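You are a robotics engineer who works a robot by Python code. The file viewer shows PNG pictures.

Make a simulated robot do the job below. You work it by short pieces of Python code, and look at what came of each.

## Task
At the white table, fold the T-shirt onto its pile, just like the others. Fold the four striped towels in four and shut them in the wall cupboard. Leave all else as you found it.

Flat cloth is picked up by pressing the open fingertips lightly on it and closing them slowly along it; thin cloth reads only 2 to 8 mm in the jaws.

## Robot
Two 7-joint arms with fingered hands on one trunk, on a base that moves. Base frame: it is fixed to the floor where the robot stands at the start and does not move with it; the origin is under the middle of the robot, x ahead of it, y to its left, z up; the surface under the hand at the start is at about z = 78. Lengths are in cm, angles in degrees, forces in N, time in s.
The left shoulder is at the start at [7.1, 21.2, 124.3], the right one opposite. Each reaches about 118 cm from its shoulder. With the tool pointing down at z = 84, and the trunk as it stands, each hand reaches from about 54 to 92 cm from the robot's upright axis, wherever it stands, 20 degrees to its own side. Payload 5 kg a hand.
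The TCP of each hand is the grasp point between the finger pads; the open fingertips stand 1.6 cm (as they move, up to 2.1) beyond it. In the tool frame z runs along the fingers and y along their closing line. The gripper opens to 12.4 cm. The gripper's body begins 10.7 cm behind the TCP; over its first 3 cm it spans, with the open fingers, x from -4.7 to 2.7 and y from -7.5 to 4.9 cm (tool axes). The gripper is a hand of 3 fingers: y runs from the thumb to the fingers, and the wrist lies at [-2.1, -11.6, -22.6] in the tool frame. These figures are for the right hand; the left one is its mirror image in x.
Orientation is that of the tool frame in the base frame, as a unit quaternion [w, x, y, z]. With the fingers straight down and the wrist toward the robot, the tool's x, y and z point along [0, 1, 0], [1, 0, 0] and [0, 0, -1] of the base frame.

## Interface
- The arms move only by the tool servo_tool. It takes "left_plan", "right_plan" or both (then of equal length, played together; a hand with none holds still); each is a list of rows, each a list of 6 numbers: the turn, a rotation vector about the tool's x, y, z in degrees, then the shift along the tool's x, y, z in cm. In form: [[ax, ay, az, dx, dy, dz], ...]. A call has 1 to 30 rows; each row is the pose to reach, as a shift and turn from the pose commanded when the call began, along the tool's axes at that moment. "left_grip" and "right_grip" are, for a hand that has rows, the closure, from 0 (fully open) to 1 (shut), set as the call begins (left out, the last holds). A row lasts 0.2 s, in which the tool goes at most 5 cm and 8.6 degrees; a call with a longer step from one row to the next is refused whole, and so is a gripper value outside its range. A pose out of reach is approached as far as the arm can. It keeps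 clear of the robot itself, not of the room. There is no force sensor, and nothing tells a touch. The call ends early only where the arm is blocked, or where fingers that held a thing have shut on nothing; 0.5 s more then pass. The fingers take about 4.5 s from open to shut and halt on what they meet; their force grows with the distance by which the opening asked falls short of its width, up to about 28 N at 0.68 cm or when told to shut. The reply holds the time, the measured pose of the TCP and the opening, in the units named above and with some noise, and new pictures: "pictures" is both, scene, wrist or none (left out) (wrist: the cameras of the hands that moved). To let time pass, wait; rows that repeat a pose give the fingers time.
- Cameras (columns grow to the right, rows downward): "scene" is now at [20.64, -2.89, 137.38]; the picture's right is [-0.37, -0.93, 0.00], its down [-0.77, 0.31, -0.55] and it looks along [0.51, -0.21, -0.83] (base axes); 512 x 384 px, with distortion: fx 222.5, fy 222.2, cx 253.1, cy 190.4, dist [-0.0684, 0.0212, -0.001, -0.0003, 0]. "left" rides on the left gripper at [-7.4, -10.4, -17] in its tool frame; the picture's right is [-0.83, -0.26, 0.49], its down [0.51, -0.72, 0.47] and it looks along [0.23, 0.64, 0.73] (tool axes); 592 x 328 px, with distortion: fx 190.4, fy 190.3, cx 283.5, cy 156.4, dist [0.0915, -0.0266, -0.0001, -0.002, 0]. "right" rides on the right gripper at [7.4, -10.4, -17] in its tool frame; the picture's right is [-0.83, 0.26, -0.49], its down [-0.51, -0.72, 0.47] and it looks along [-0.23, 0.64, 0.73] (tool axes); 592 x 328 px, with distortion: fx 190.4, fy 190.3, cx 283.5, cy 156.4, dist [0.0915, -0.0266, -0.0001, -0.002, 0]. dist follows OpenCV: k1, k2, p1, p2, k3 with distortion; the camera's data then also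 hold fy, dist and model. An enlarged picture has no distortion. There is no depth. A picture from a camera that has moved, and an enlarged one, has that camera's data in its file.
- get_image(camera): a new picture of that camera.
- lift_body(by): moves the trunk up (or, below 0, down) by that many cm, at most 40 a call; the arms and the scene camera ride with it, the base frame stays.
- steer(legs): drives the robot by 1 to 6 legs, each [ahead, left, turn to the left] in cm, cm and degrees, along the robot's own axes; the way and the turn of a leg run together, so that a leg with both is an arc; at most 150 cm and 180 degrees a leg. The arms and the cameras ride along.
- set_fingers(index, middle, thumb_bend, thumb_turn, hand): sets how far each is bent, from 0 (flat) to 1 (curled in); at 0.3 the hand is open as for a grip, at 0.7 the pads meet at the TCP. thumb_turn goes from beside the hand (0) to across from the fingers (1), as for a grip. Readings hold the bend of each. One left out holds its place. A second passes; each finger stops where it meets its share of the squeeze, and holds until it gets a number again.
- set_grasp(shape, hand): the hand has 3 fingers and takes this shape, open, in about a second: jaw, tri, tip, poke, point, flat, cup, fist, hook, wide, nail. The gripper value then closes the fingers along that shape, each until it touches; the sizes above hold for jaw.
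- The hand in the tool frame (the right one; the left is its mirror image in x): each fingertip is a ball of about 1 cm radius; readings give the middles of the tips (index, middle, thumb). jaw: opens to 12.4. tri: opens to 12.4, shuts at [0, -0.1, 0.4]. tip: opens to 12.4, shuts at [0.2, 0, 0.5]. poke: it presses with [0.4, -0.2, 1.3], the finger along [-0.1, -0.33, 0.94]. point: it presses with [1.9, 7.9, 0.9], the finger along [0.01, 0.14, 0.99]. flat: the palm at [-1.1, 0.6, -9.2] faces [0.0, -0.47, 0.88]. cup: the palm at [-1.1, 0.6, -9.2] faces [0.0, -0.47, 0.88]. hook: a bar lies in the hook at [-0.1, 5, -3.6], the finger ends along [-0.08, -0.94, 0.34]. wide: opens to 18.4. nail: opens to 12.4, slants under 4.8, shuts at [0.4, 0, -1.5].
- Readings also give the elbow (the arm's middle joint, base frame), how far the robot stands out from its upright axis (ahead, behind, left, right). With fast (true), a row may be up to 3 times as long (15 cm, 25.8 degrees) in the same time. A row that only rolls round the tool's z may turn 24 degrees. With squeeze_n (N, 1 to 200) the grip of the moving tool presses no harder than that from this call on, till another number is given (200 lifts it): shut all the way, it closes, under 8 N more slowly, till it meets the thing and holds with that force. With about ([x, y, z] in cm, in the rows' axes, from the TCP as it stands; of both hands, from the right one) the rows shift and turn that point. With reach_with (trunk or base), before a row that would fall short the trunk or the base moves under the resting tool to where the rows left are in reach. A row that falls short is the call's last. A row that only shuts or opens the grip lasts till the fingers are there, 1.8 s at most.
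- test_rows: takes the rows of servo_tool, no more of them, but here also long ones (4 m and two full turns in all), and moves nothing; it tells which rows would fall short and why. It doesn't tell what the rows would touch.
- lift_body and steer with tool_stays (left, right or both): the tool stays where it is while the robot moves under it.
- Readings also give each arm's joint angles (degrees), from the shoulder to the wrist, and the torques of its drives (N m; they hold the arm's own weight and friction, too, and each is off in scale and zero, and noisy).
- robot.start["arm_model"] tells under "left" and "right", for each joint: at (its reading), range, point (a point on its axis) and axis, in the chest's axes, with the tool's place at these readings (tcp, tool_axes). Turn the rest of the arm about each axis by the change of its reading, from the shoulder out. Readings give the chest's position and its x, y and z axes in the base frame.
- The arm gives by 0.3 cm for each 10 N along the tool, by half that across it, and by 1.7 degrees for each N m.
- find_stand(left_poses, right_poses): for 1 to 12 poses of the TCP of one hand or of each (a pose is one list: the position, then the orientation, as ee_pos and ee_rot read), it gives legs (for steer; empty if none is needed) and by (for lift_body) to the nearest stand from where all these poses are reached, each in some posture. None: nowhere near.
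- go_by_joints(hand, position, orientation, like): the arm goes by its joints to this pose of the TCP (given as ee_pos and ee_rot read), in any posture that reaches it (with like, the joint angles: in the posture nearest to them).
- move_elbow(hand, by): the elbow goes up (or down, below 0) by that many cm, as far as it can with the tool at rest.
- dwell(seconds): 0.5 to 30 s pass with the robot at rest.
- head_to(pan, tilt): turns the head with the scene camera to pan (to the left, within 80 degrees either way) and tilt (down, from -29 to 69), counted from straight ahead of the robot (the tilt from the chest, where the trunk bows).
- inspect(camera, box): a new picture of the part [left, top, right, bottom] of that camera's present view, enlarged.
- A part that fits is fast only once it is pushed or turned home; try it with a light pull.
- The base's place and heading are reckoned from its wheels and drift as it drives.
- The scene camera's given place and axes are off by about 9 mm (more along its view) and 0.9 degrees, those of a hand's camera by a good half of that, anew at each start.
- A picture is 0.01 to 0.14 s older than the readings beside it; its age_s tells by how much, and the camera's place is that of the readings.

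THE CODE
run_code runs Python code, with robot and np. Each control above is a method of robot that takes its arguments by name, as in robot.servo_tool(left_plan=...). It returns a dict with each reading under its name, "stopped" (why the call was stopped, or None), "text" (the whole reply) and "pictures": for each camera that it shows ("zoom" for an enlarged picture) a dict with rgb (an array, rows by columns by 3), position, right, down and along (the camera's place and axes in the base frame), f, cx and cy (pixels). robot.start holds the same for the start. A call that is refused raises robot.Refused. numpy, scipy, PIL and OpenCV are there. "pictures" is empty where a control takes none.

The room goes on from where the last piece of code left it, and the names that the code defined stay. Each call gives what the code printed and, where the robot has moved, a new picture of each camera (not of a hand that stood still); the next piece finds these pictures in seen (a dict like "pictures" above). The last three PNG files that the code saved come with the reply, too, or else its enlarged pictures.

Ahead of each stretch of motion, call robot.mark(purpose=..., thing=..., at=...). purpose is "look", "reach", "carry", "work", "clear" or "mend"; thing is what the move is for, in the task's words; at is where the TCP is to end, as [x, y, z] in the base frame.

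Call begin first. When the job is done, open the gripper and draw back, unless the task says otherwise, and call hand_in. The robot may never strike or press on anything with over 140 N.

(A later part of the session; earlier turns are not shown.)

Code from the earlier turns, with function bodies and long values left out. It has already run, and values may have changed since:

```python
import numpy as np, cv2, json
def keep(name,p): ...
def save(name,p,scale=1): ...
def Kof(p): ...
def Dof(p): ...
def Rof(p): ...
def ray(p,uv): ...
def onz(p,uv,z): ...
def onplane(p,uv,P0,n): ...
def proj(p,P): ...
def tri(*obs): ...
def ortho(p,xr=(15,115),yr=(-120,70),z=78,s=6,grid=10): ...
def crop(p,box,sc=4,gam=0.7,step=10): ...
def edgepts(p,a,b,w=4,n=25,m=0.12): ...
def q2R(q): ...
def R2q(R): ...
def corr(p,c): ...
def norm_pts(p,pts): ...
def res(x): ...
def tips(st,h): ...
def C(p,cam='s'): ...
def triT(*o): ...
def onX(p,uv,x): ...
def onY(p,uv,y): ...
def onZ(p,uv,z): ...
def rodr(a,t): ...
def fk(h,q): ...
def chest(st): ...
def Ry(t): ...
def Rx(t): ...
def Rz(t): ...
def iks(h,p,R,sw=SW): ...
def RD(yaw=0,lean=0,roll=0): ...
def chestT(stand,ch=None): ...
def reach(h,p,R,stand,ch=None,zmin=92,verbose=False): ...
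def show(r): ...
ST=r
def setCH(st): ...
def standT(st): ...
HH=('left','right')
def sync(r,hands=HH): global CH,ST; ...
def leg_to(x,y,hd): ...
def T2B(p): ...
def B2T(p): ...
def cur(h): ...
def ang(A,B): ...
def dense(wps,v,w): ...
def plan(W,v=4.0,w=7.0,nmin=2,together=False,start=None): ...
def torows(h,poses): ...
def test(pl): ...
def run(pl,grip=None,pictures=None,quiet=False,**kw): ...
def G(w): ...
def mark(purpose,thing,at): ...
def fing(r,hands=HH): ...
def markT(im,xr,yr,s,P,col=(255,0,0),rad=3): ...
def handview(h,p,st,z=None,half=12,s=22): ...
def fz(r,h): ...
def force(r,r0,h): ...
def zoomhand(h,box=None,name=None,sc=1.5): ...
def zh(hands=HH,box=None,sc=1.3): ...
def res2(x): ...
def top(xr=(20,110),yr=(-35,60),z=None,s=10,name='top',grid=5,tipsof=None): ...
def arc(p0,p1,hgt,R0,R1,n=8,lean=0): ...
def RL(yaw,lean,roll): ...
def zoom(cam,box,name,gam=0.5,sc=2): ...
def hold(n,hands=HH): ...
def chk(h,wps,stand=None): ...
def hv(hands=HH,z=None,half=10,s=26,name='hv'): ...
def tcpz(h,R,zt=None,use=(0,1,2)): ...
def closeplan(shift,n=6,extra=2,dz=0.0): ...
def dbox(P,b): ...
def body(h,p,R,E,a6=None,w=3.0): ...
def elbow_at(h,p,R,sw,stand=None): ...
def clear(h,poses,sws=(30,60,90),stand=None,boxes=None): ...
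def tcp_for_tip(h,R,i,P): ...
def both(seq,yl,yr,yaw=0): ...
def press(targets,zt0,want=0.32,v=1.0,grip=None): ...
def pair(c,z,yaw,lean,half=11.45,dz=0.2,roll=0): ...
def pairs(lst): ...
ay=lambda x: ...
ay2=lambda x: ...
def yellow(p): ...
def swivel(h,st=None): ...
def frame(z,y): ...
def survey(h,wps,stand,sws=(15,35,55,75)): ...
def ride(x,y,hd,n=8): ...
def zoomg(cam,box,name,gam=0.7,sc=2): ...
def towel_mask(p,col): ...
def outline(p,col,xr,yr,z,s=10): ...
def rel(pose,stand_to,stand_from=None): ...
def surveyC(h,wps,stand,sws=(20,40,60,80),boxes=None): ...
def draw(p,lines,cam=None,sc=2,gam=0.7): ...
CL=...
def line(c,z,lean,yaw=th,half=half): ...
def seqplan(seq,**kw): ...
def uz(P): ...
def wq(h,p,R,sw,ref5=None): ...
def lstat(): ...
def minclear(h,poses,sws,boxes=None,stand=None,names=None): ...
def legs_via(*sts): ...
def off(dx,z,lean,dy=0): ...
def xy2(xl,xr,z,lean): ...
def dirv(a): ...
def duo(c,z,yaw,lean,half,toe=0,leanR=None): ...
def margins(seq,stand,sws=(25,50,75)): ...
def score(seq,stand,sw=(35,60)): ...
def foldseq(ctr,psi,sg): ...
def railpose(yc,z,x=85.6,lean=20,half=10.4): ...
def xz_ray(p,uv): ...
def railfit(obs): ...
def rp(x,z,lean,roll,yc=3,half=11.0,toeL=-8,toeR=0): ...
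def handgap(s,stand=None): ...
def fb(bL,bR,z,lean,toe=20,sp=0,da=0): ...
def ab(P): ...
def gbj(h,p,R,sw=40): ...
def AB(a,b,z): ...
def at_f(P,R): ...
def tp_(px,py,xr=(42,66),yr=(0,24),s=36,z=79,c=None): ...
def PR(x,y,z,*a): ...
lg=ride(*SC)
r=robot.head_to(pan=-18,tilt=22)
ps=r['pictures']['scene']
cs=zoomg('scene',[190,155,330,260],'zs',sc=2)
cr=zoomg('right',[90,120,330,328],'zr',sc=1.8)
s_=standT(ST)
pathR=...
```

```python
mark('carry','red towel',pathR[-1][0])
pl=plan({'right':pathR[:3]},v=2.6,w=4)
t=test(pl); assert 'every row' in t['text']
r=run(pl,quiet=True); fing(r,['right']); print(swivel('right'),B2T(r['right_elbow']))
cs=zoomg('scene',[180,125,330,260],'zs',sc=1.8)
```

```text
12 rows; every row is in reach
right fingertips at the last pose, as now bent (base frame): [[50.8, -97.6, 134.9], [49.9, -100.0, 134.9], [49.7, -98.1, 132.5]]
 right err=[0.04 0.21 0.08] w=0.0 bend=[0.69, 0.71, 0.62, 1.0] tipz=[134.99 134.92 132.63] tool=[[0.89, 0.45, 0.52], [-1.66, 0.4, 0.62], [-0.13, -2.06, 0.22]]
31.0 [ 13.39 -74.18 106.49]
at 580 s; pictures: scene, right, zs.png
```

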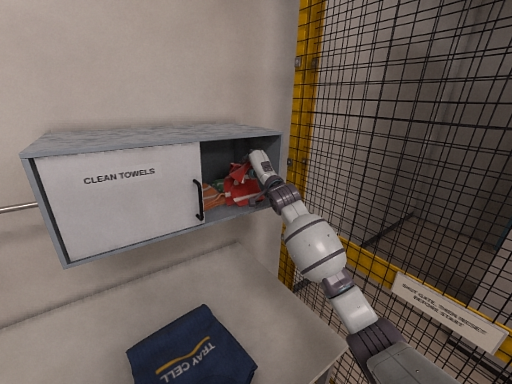

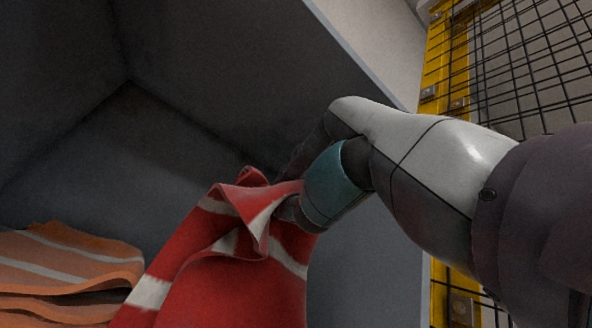

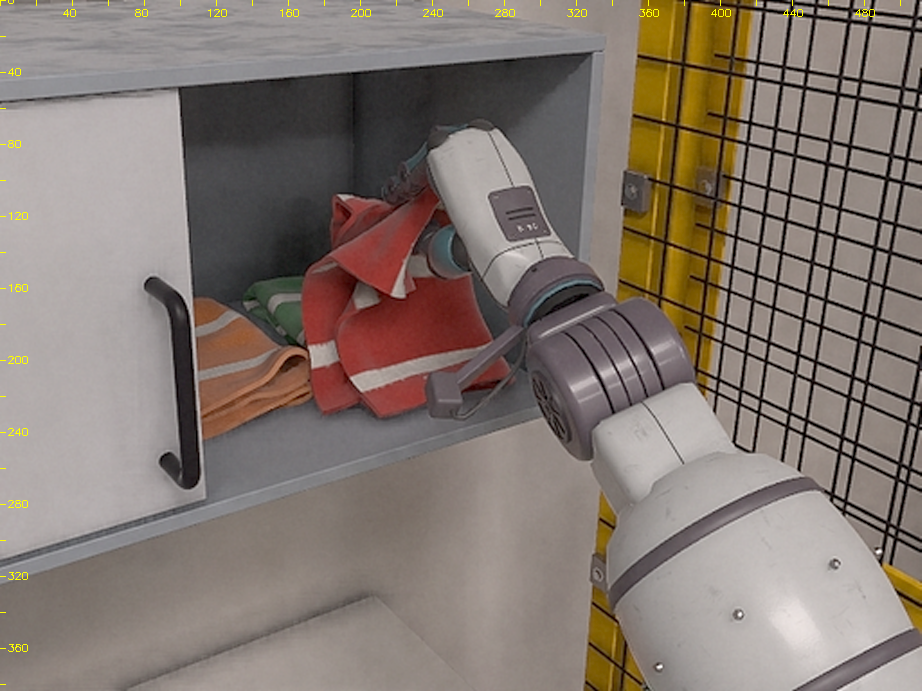

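```python
pl=plan({'right':[PR(84.5,-80,133.8,-8,68,-2),PR(91,-80.2,130.5,-8,52,-4),PR(93.8,-80.2,127,-8,38,-5)]},v=2.2,w=4)
t=test(pl); assert 'every row' in t['text']
r=run(pl,quiet=True); fing(r,['right']); print(swivel('right'),B2T(r['right_elbow']))
cs=zoomg('scene',[180,125,330,260],'zs',sc=1.8); cr=zoomg('right',[120,110,400,328],'zr',sc=1.6,gam=0.6)
```

```text
13 rows; every row is in reach
right fingertips at the last pose, as now bent (base frame): [[67.8, -103.2, 126.9], [66.7, -105.5, 127.0], [65.5, -103.2, 125.6]]
 right err=[0.   0.17 0.13] w=0.0 bend=[0.7, 0.71, 0.62, 1.0] tipz=[126.81 126.98 125.55] tool=[[0.95, 0.25, 0.52], [-1.77, 0.27, 0.56], [-0.03, -2.23, 0.27]]
41.0 [ 28.69 -71.58 125.7 ]
at 583 s; pictures: scene, right, zs.png, zr.png
```

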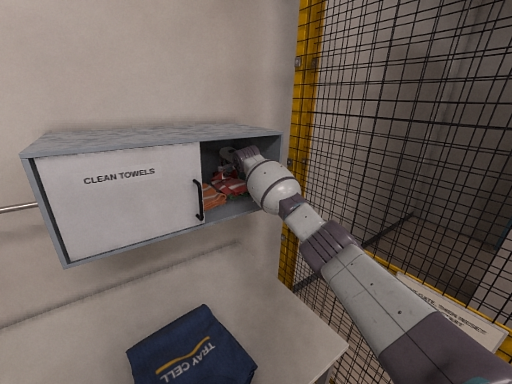

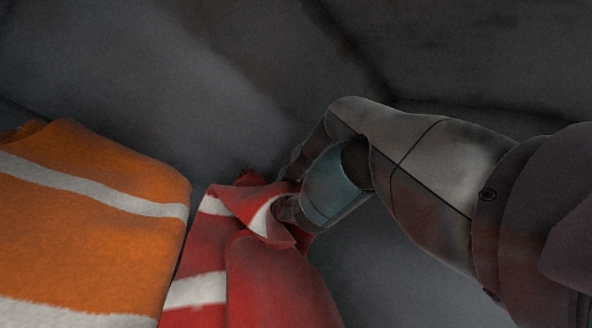

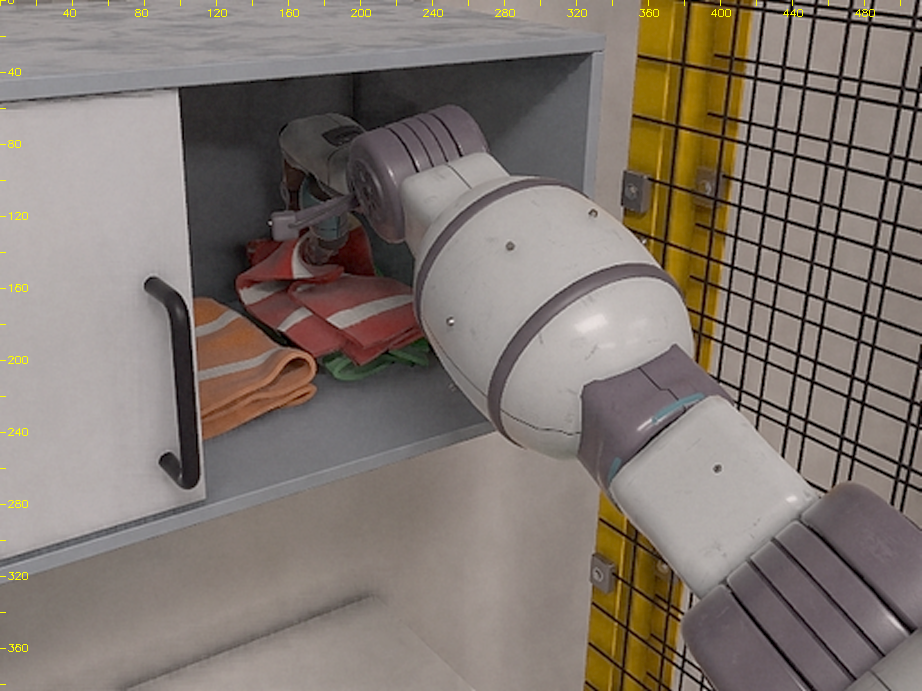

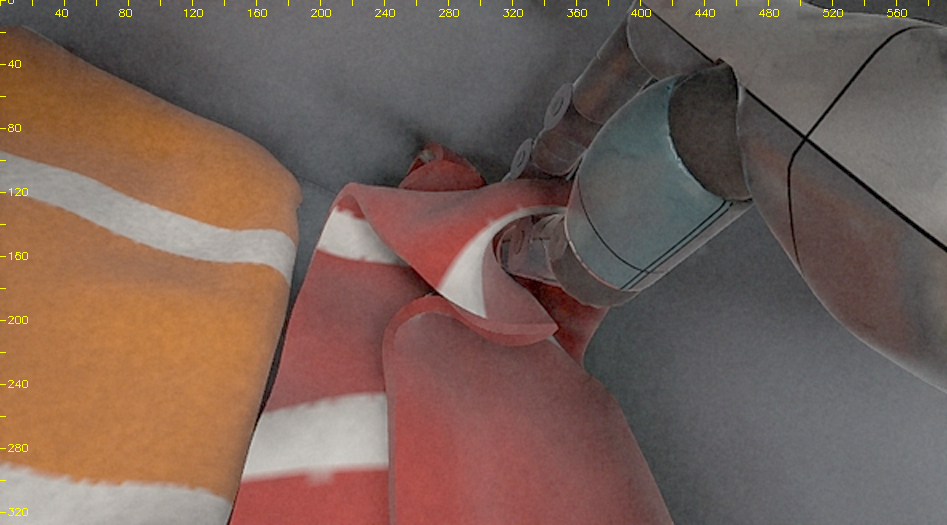

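```python
mark('clear','red towel',[60,-79,133])
p,R=cur('right')
pl=plan({'right':[PR(94.8,-80.2,126.6,-8,40,-5),PR(95.8,-80.2,127.3,-8,45,-5)]},v=0.4,w=1.2,nmin=7)
print(len(pl['right']))
r=run(pl,grip={'right':G(4.2)},quiet=True); fing(r,['right'])
cs=zoomg('scene',[180,125,330,260],'zs',sc=1.8); cr=zoomg('right',[120,110,400,328],'zr',sc=1.6,gam=0.6)
```

```text
8
 right err=[ 0.03  0.17 -0.01] w=4.29 bend=[0.56, 0.56, 0.56, 1.0] tipz=[129.1  129.22 124.86] tool=[[0.83, 3.12, 0.48], [-1.51, 3.1, 0.5], [-0.11, -3.11, 0.35]]
at 586 s; pictures: scene, right, zs.png, zr.png
```

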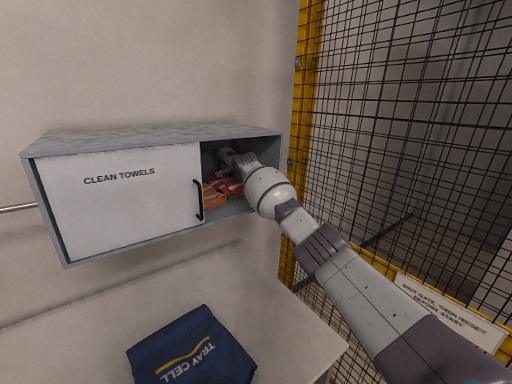

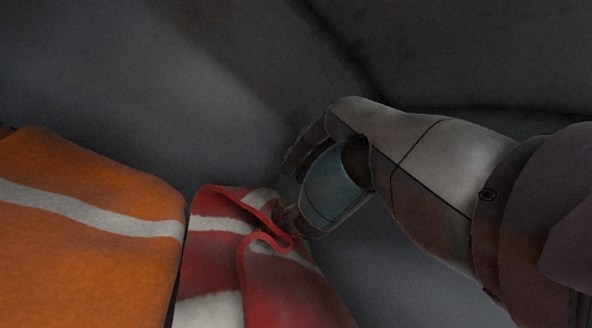

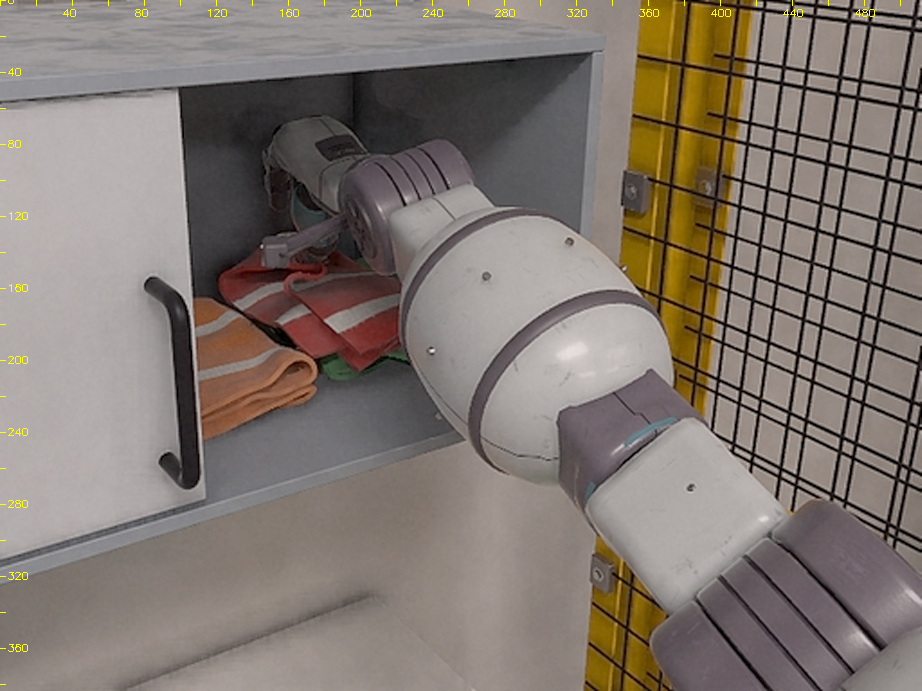

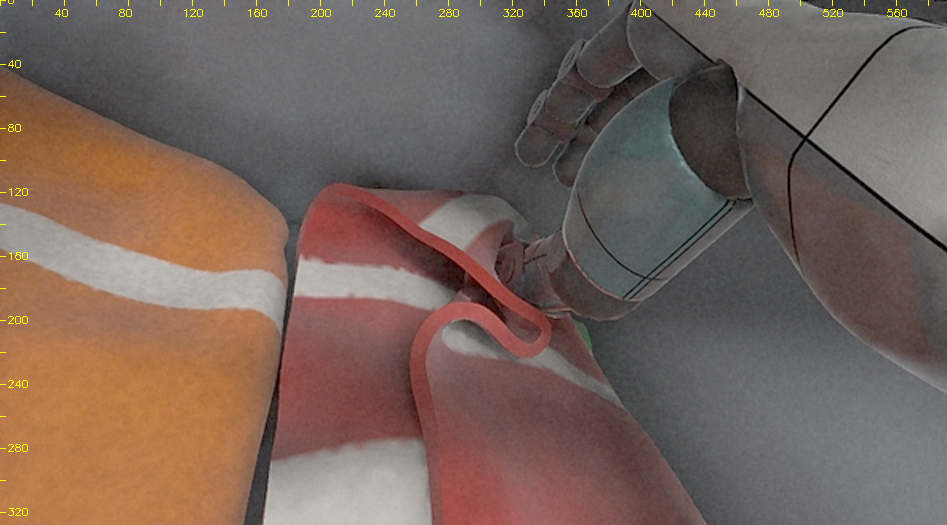

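```python
cs=zoomg('scene',[205,155,265,205],'zs',sc=2,gam=0.55)
print(B2T(tips(ST,'right')), B2T(cr['position']))
for uv in [(340,212),(205,118),(270,160),(290,194),(258,235),(265,320),(160,320),(305,128)]:
    print(uv,[np.round(onZ(cr,uv,z),1)[:2] for z in (122,124,126)])
```

```text
[[ 98.51 -79.6  129.1 ]
 [ 98.05 -81.89 129.22]
 [ 93.86 -79.91 124.86]] [ 77.66 -68.36 131.39]
(340, 212) [array([ 94.8, -84.1]), array([ 91.1, -80.7]), array([ 87.5, -77.4])]
(205, 118) [array([ 99.8, -72.7]), array([ 95.1, -71.8]), array([ 90.4, -70.9])]
(270, 160) [array([ 97.9, -78.2]), array([ 93.6, -76.1]), array([ 89.3, -74. ])]
(290, 194) [array([ 94.5, -79.3]), array([ 90.9, -76.9]), array([ 87.3, -74.6])]
(258, 235) [array([ 89.8, -76.1]), array([ 87.2, -74.5]), array([ 84.6, -72.8])]
(265, 320) [array([ 85.7, -75.9]), array([ 84. , -74.3]), array([ 82.3, -72.7])]
(160, 320) [array([ 85.1, -72.1]), array([ 83.6, -71.3]), array([ 82. , -70.5])]
(305, 128) [array([110.1, -85.5]), array([103.2, -81.9]), array([ 96.3, -78.2])]
at 586 s; pictures: zs.png
```

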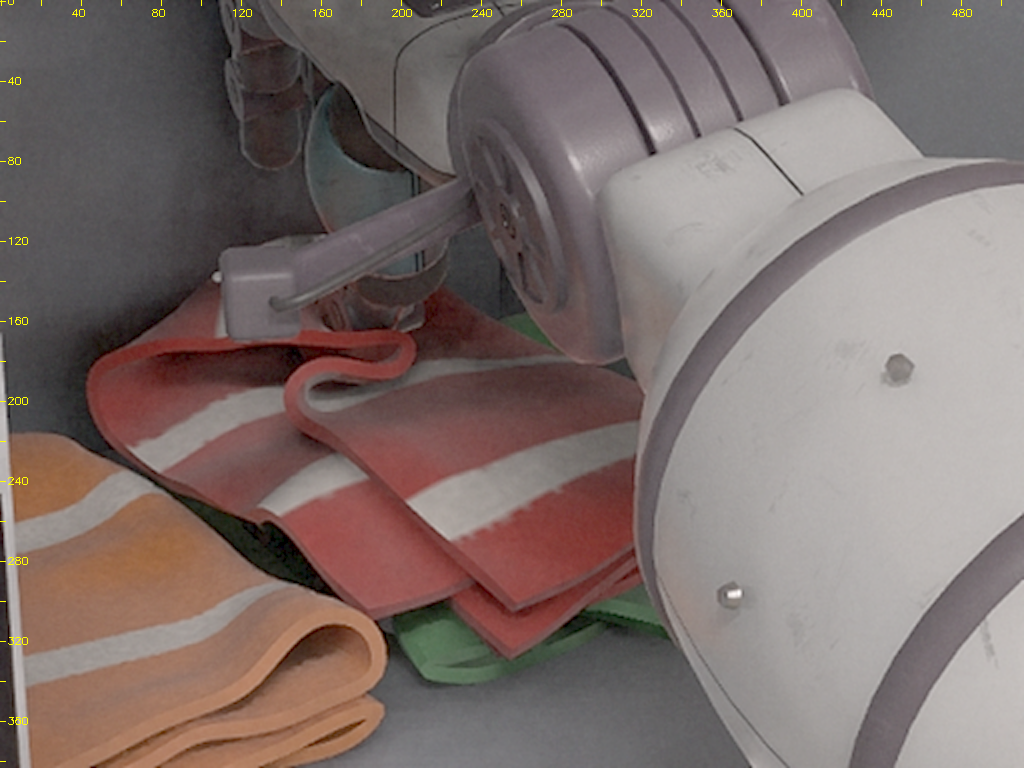

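```python
W=[PR(96.2,-77.8,127.4,-8,50,-4),PR(96.6,-75.2,127.5,-8,54,-3)]
for p,R in W: print((p+np.array(ST['right_fingertips'])@R.T).round(1).tolist())
surveyC('right',W,standT(ST),sws=(30,45,60))
mark('mend','red towel',W[-1][0])
pl=plan({'right':W},v=0.9,w=2)
r=run(pl,quiet=True); fing(r,['right'])
cs=zoomg('scene',[200,150,270,205],'zs',sc=1.8,gam=0.55); cr=zoomg('right',[120,110,400,328],'zr',sc=1.6,gam=0.6)
```

```text
[[98.7, -77.3, 129.4], [98.3, -79.6, 129.5], [94.5, -77.7, 124.8]]
[[98.9, -74.7, 129.7], [98.5, -77.0, 129.8], [95.0, -75.1, 124.8]]
   r [ 96. -78. 127.]  | 30: m35 q6=-23 E[ 29. -68. 121.] bac4.1 rwa5.7 | 45: m40 q6=-20 E[ 28. -71. 124.] bac4.1 cei5.7 | 60: m44 q6=-19 E[ 28. -74. 127.] bac4.1 cei5.5
   r [ 97. -75. 128.]  | 30: m34 q6=-19 E[ 29. -67. 120.] bac4.2 flo5.8 | 45: m39 q6=-18 E[ 28. -71. 123.] bac4.2 cei6.2 | 60: m43 q6=-17 E[ 28. -73. 126.] bac4.2 flo5.6
 right err=[0.05 0.1  0.04] w=4.23 bend=[0.56, 0.56, 0.57, 1.0] tipz=[129.75 129.8  124.83] tool=[[0.83, 3.12, 0.48], [-1.51, 3.1, 0.5], [-0.11, -3.11, 0.35]]
at 588 s; pictures: scene, right, zs.png, zr.png
```

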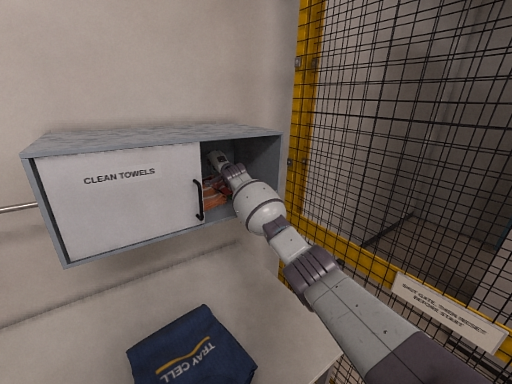

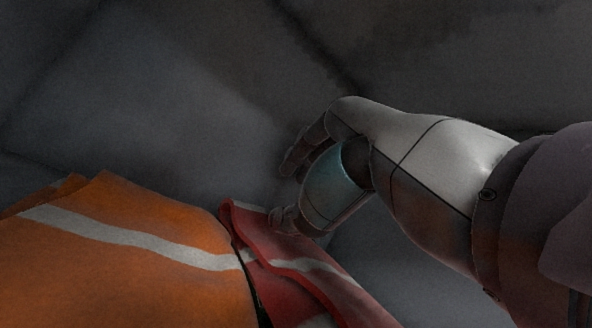

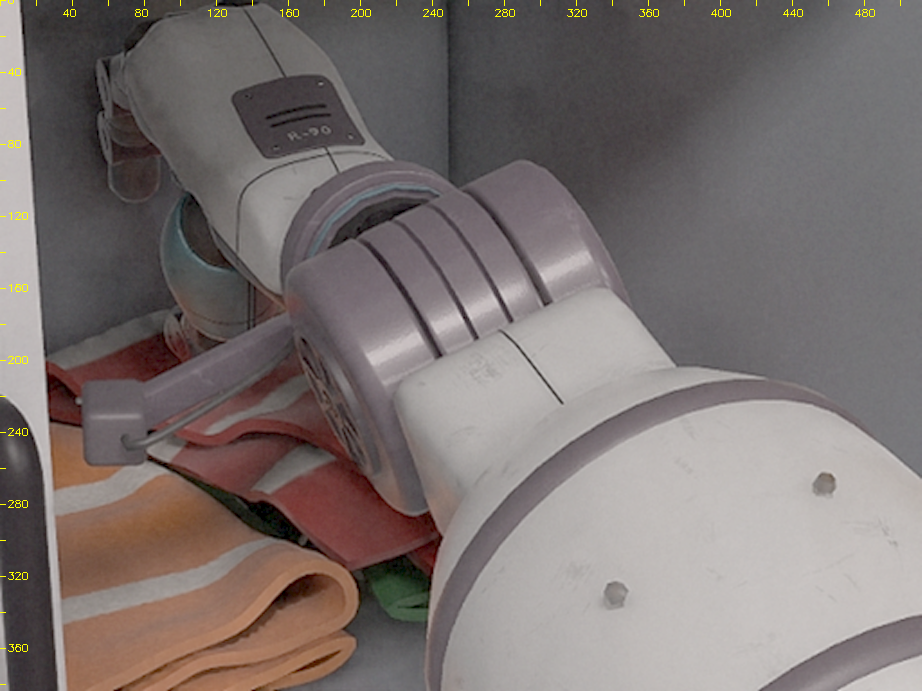

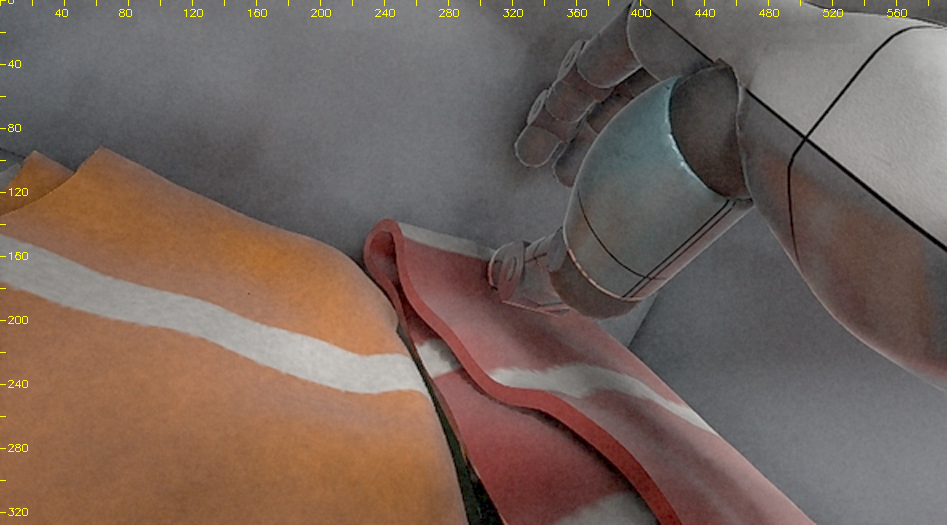

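```python
W=[PR(95.3,-75.2,130.5,-8,54,-3),PR(85,-75,132,-8,54,-2),PR(70,-73,131.5,-6,50,0),PR(56,-66,127,-3,38,0),PR(50,-54,120,0,25,0)]
surveyC('right',W,standT(ST),sws=(30,50,70))
mark('clear','red towel',W[-1][0])
pl=plan({'right':W},v=4,w=5)
t=test(pl); assert 'every row' in t['text']
r=run(pl,quiet=True); print(swivel('right'),B2T(r['right_elbow']))
cs=zoomg('scene',[190,150,290,230],'zs',sc=2,gam=0.6)
```

```text
r [ 95. -75. 130.]  | 30: m36 q6=-23 E[ 29. -68. 120.] cei3.2 bac5.5 | 50: m43 q6=-21 E[ 27. -73. 124.] cei3.2 bac5.5 | 70: m48 q6=-20 E[ 26. -76. 130.] cei3.2 bac5.5
   r [ 85. -75. 132.]  | 30: m42 q6=-35 E[ 22. -72. 113.] cei1.7 doo4.8 | 50: m53 q6=-32 E[ 19. -79. 119.] cei1.7 doo4.8 | 70: m61 q6=-30 E[ 18. -83. 127.] cei1.7 doo4.8
   r [ 70. -73. 132.]  | 30: m38 q6=-51 E[ 13. -75. 107.] cei4.1 flo12.0 | 50: m38 q6=-45 E[  9. -83. 114.] cei4.1 fen10.3 | 70: m38 q6=-39 E[  6. -89. 124.] cei4.1 fen4.6
   r [ 56. -66. 127.]  | 30: m17 q6=-73 E[  7. -74. 103.] han10.5 doo12.5 | 50: m17 q6=-64 E[  2. -84. 111.] fen9.5 han10.5 | 70: m17 q6=-55 E[ -1. -91. 122.] fen3.0 han10.5
   r [ 50. -54. 120.]  | 30: m8 q6=-89 E[  7. -72. 101.] han9.7 doo13.8 | 50: m8 q6=-80 E[  5. -83. 111.] han9.7 fen10.9 | 70: m8 q6=-71 E[  4. -90. 123.] fen4.2 han9.7
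17 rows; every row is in reach
right fingertips at the last pose, as now bent (base frame): [[35.6, -66.1, 121.0], [34.9, -68.3, 121.0], [29.9, -65.2, 118.4]]
45.0 [  5.54 -80.4  107.91]
at 592 s; pictures: scene, right, zs.png
```

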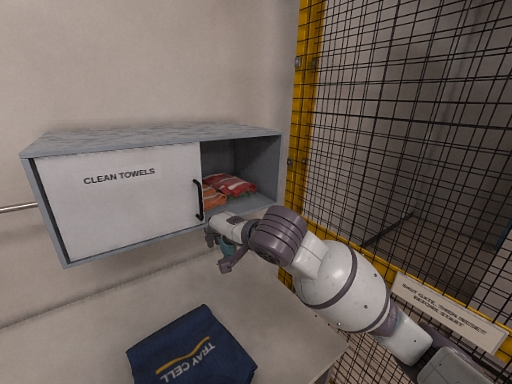

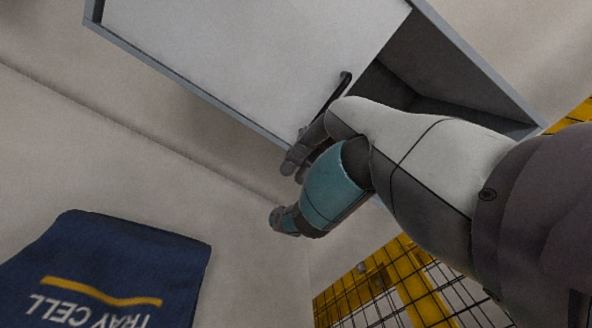

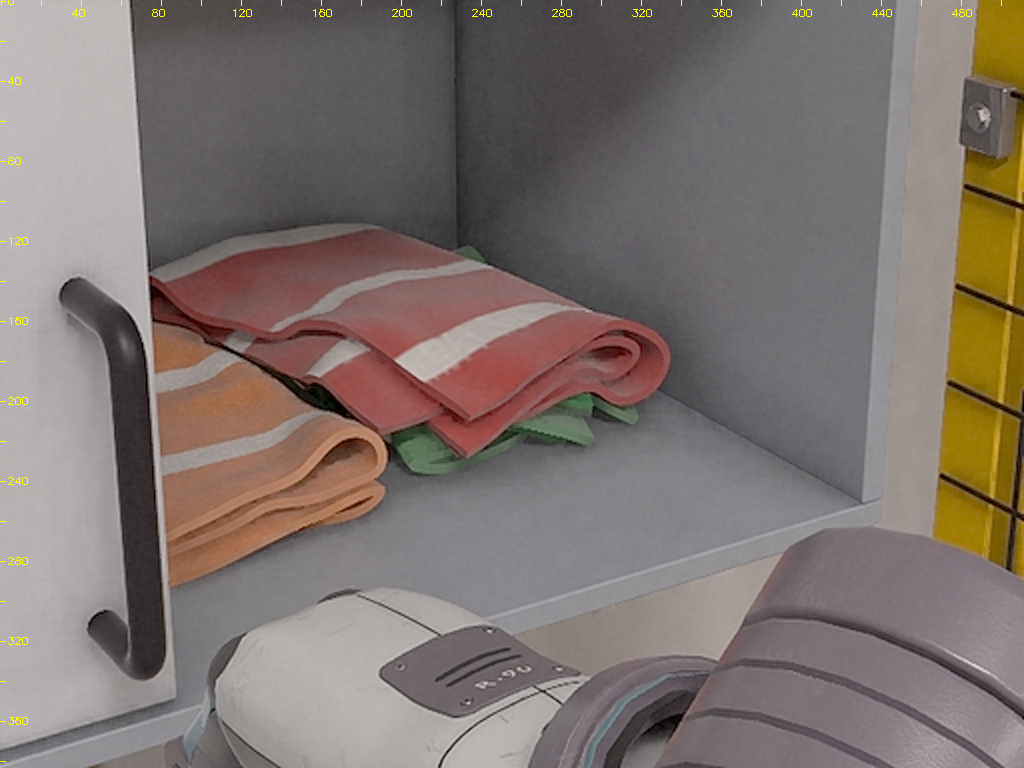

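```python
mark('look','yellow towel',cur('right')[0])
r=robot.head_to(pan=55,tilt=35); sync(r,[])
ps=r['pictures']['scene']; save('s',crop(ps,(0,0,512,384),2,gam=0.8,step=40))
for st in [(-12,20,3),(-12,20,8),(-12,24,3),(-10,22,6)]:
    print(st)
    margins([duo((x,32),z,0,l,10.8,4) for x,z,l in [(84.7,134.3,13),(84.7,130,13),(82.5,138,13),(76,142,13),(66,141,13),(55,122,13)]],st)
```

```text
(-12, 20, 3)
   l:34/42/52 q6=-73  r:27/37/42 q6=-78
   l:36/44/53 q6=-71  r:27/37/43 q6=-77
   l:30/38/49 q6=-77  r:27/33/43 q6=-82
   l:20/30/43 q6=-85  r:16/24/35 q6=-91
   l:9/21/37 q6=-94  r:5/13/27 q6=-102
   l:12/22/22 q6=-91  r:5/12/24 q6=-103
(-12, 20, 8)
   l:30/39/45 q6=-70  r:28/34/44 q6=-81
   l:31/40/46 q6=-69  r:30/36/45 q6=-79
   l:31/41/47 q6=-74  r:24/30/40 q6=-85
   l:23/32/45 q6=-83  r:14/21/33 q6=-94
   l:12/24/39 q6=-91  r:2/11/25 q6=-104
   l:14/25/25 q6=-89  r:3/10/21 q6=-105
(-12, 24, 3)
   l:33/41/49 q6=-74  r:30/37/46 q6=-78
   l:33/43/50 q6=-72  r:30/38/47 q6=-77
   l:29/37/48 q6=-78  r:26/33/43 q6=-82
   l:20/29/42 q6=-86  r:16/24/36 q6=-91
   l:9/20/36 q6=-95  r:4/14/28 q6=-101
   l:11/22/22 q6=-93  r:5/13/22 q6=-102
(-10, 22, 6)
   l:32/41/49 q6=-74  r:26/32/43 q6=-83
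   l:33/43/50 q6=-72  r:28/34/44 q6=-81
   l:29/37/49 q6=-78  r:22/29/39 q6=-86
   l:19/29/43 q6=-86  r:12/20/33 q6=-95
   l:8/21/37 q6=-94  r:1/10/25 q6=-105
   l:11/21/21 q6=-92  r:2/10/18 q6=-105
at 594 s; pictures: scene, s.png
```

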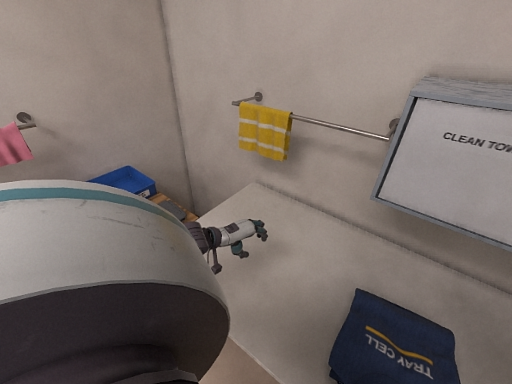

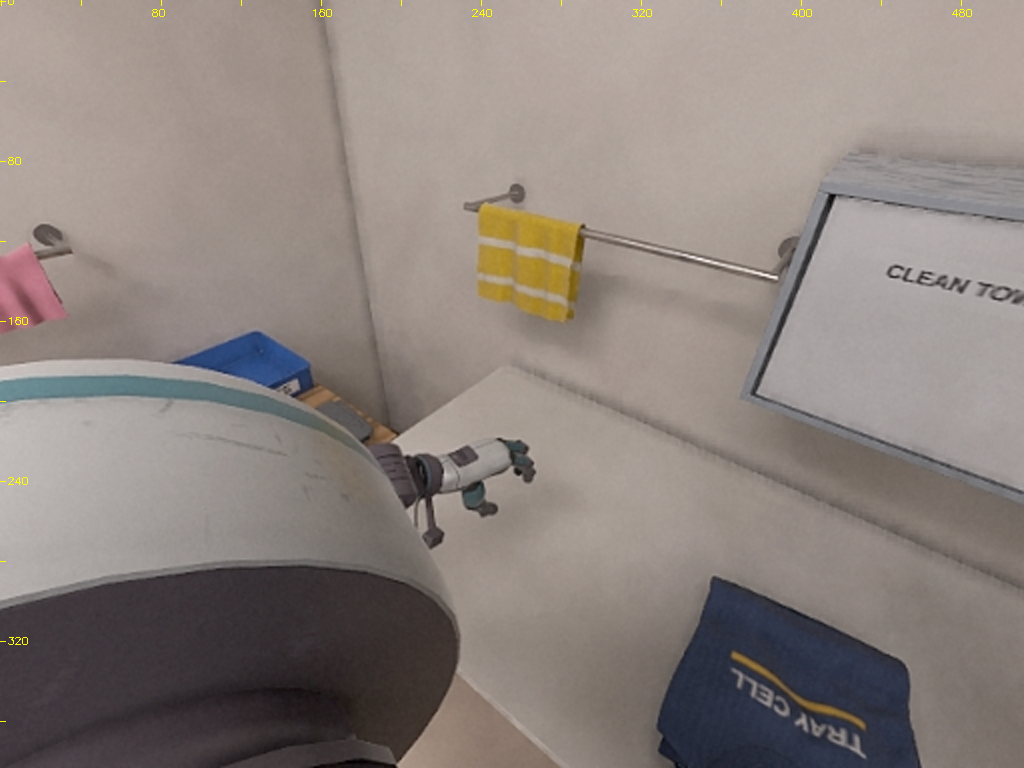

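```python
SY=(-13,20,2)
Lq=rel(PR(46,47,116,-5,22),SY); print(Lq[0], handgap({'left':Lq,'right':cur('right')}))
survey('left',[cur('left'),Lq],standT(ST)); print(swivel('left'))
pl=plan({'left':[Lq]},v=4); t=test(pl); assert 'every row' in t['text']
mark('reach','yellow towel',[84.7,42.5,130])
r=run(pl,grip={'left':G(6.5)},quiet=True); print(swivel('left'),B2T(r['left_elbow']))
lg=ride(*SY); print(lg)
```

```text
[ 60.35 -21.45 116.  ] (23.0, (np.int64(0), np.int64(0)))
   l [48.  8. 95.]  | 15: m9 E[  2. -14.  90.] pil21 | 35: m10 E[-7. -3. 90.] pil31 | 55: m10 E[-12.   9.  94.] cup32 | 75: m10 E[-14.  21. 102.] cup32
   l [ 60. -21. 116.]  | 15: m8 E[24. -0. 94.] cup3 | 35: m8 E[27. 13. 99.] cup3 | 55: m8 E[ 29.  23. 109.] cup3 | 75: m8 E[ 32.  30. 121.] cup3
95.0
11 rows; every row is in reach
left fingertips at the last pose, as now bent (base frame): [[53.9, -41.0, 117.0], [55.5, -39.2, 117.0], [49.0, -35.2, 114.2]]
52.0 [ 28.7   21.95 107.2 ]
left ends at [ 46.  47. 116.]
right ends at [ 48.  13. 120.]
{('left', 'cupboard'): (4.5, np.float64(0.12))}
[-15.300138575634447, 43.98236950461314, 21.000000000000004]
at 596 s; pictures: scene, left
```

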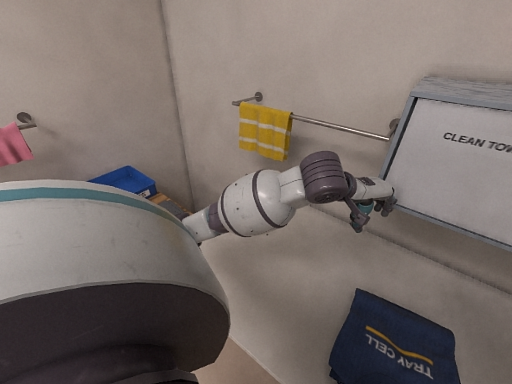

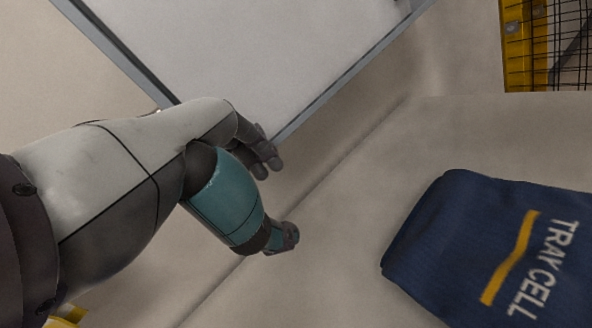

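```python
r=robot.steer(legs=[lg]); sync(r); print(r['stopped'],standT(r),cur('left')[0],cur('right')[0])
r=robot.head_to(pan=0,tilt=25); sync(r,[])
cs=zoomg('scene',[150,110,300,240],'zs',sc=2)
```

```text
None (np.float64(-12.61389122984782), np.float64(20.990596657588565), np.float64(2.0)) [ 46.4   48.02 116.  ] [ 48.37  13.96 120.13]
at 603 s; pictures: scene, right, left, zs.png
```

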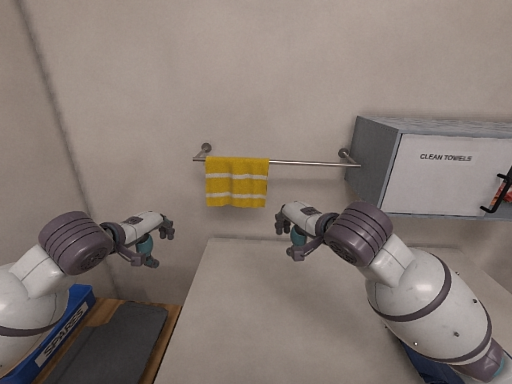

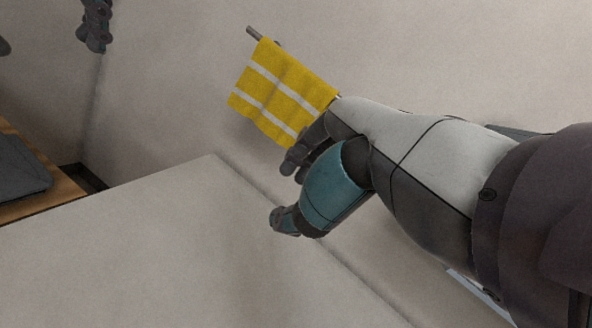

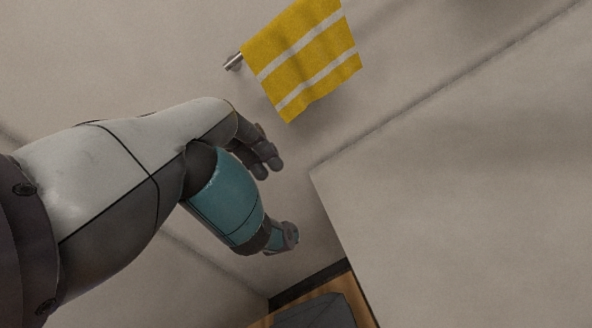

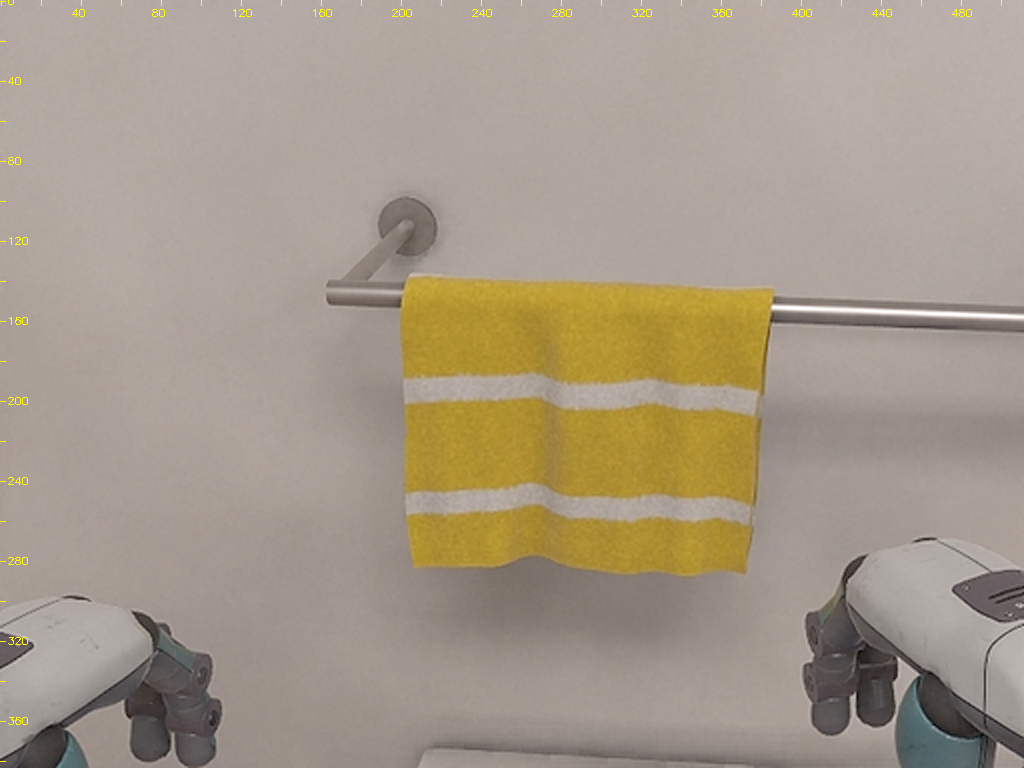

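```python
cl=zoomg('left',[210,0,370,130],'zl',sc=1.5); cr=zoomg('right',[215,15,375,145],'zr',sc=1.5)
for uv in [(201,147),(385,154),(164,146),(172,146),(500,159),(206,283),(372,286)]:
    print(uv,np.round(onX(cs,uv,84.6),1))
```

```text
(201, 147) [ 84.6  44.4 129.9]
(385, 154) [ 84.6  19.1 130. ]
(164, 146) [ 84.6  49.6 129.9]
(172, 146) [ 84.6  48.5 129.9]
(500, 159) [ 84.6   3.5 129.9]
(206, 283) [ 84.6  45.2 108.4]
(372, 286) [ 84.6  19.9 109.3]
at 603 s; pictures: zl.png, zr.png
```

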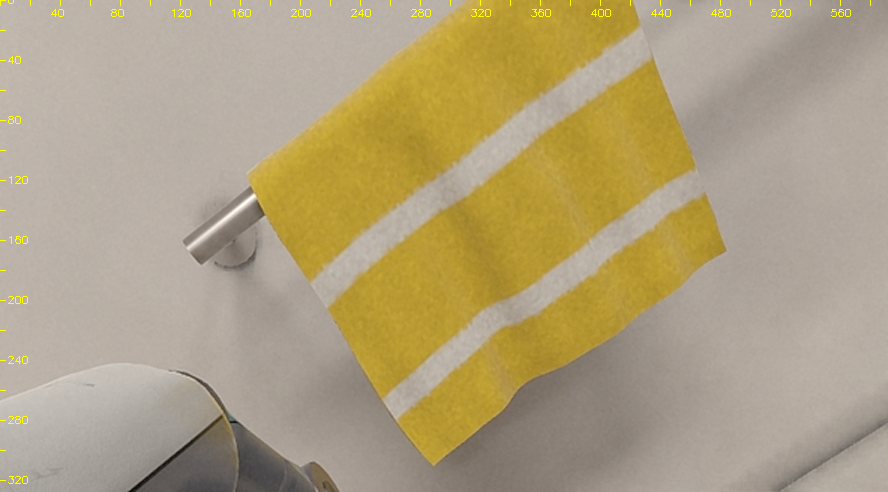

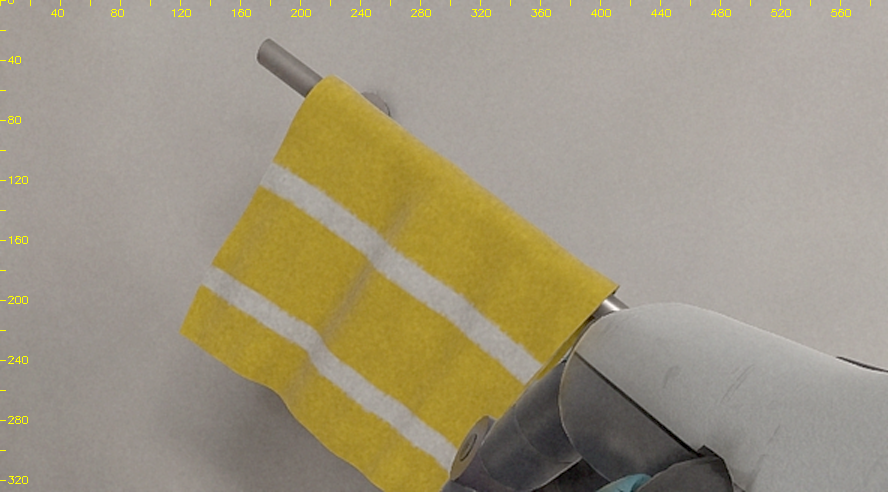

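```python
print(triT((cs,(164,146)),(cl,(128,168)),(cr,(175,32))), triT((cs,(385,154)),(cr,(403,201))), triT((cs,(206,283)),(cl,(289,310)),(cr,(120,221))))
YL,YR=41.9,21.6
def rp(x,z,lean=13,yl=YL,yr=YR,toe=5): return {'left':(np.array([x,yl,z]),RD(-toe,lean)),'right':(np.array([x,yr,z]),RD(toe,lean))}
print(handgap(rp(84.7,130)), handgap(rp(84.7,130,toe=3)))
seq=[rp(62,132,18,44,19),rp(76,138.5,14,42.3,21.2),rp(84.7,134.5)]
margins(seq,standT(ST))
pl=seqplan(seq,v=4.2); t=test(pl); assert 'every row' in t['text']
print([handgap({h:pl[h][i] for h in HH})[0] for i in range(0,len(pl['left']),2)])
for h in HH: print(minclear(h,pl[h],(30,60),names=['railtowels','rail','cupboard']))
```

```text
(array([ 84.7,  49.6, 129.8]), [0.05, 0.03, 0.04]) (array([ 84.2,  19. , 130.1]), [0.11, 0.11]) (array([ 83.3,  44.6, 109.2]), [0.2, 0.1, 0.13])
(3.6, (np.int64(0), np.int64(0))) (2.6, (np.int64(0), np.int64(0)))
   l:15/27/33 q6=-88  r:10/18/31 q6=-97
   l:22/32/45 q6=-83  r:20/27/39 q6=-88
   l:34/42/52 q6=-73  r:26/35/41 q6=-76
13 rows; every row is in reach
left fingertips at the last pose, as now bent (base frame): [[96.8, 13.4, 134.9], [97.7, 15.7, 134.9], [89.4, 17.3, 133.2]]
right fingertips at the last pose, as now bent (base frame): [[90.5, -3.6, 134.7], [90.1, -5.8, 134.7], [84.3, -3.1, 133.4]]
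[22.0, 16.4, 11.2, 7.5, 5.1, 3.9, 3.6]
5.06962610670601
5.06962610670601
at 603 s; pictures: scene
```

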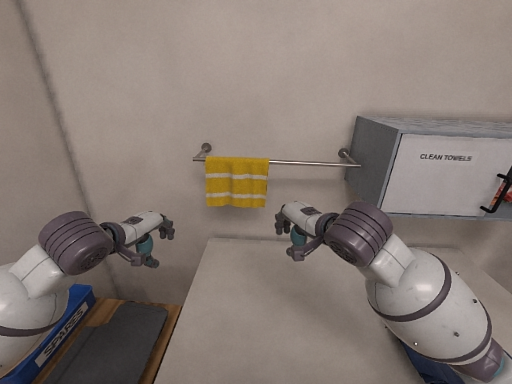

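```python
r=run(pl,grip={'left':G(6.5),'right':G(6.5)},quiet=True); fing(r); print(swivel('left'),swivel('right'))
pL=robot.get_image(camera='left')['pictures']['left']; pR=robot.get_image(camera='right')['pictures']['right']
RL=[((84.7,5,130),(84.7,50,130)),((83.3,44.4,130),(83.3,44.4,120)),((83.3,19.1,130),(83.3,19.1,120))]
save('rl',np.vstack([draw(pL,RL,'left'),draw(pR,RL,'right')]))
```

```text
left err=[ 0.01 -0.03 -0.07] w=6.33 bend=[0.49, 0.49, 0.5, 1.0] tipz=[134.91 134.87 133.18] tool=[[-0.95, 4.26, 0.5], [1.62, 4.19, 0.51], [-0.01, -4.36, 0.27]]
 right err=[-0.04  0.02  0.  ] w=6.24 bend=[0.49, 0.49, 0.51, 1.0] tipz=[135.01 134.97 133.09] tool=[[0.95, 4.29, 0.47], [-1.47, 4.19, 0.48], [-0.02, -4.26, 0.46]]
35.0 36.0
at 606 s; pictures: scene, right, left, rl.png
```

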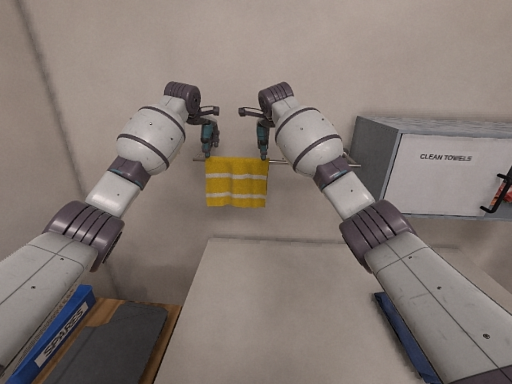

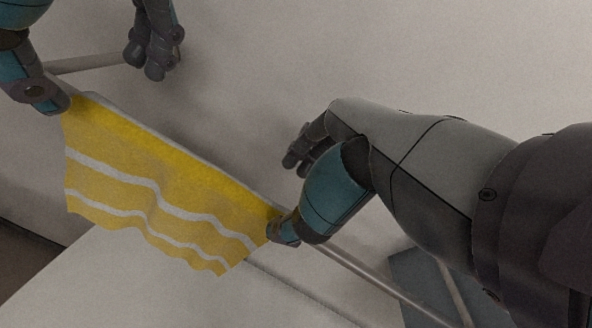

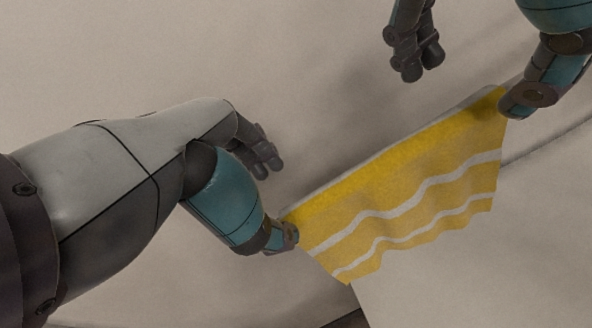

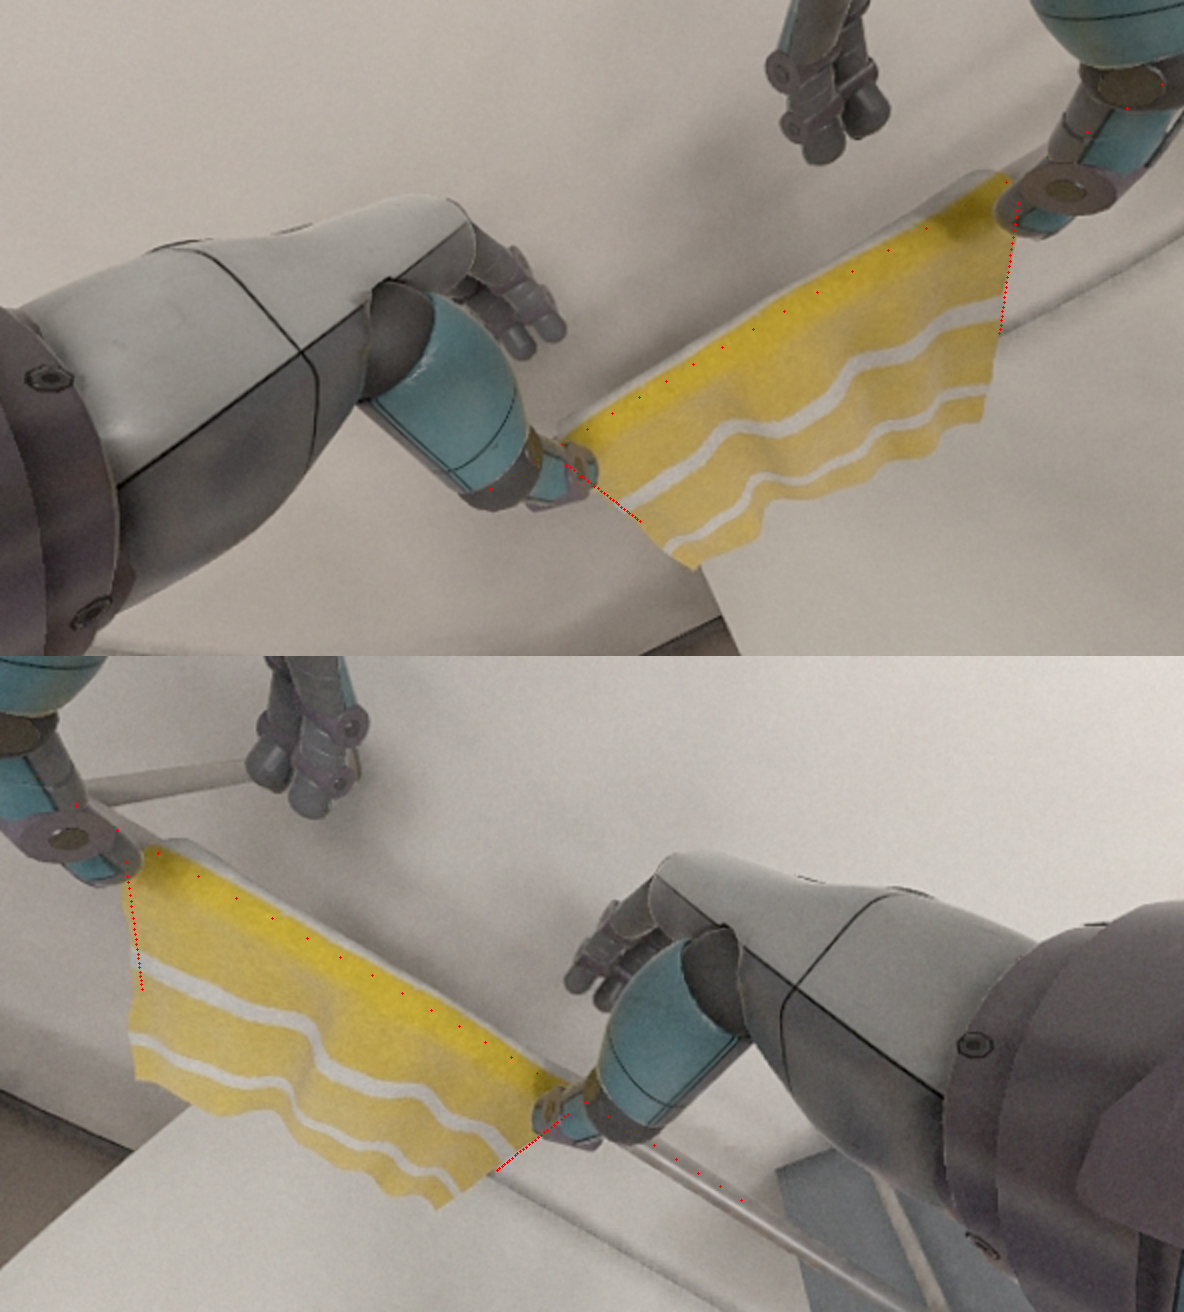

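```python
cl=zoomg('left',[340,90,470,200],'zl',sc=1.5); cr=zoomg('right',[110,100,240,210],'zr',sc=1.5)
print(B2T(cl['position']),B2T(cr['position']))
```

```text
[ 69.97  35.7  148.56] [ 69.43  27.9  148.99]
at 606 s; pictures: zl.png, zr.png
```

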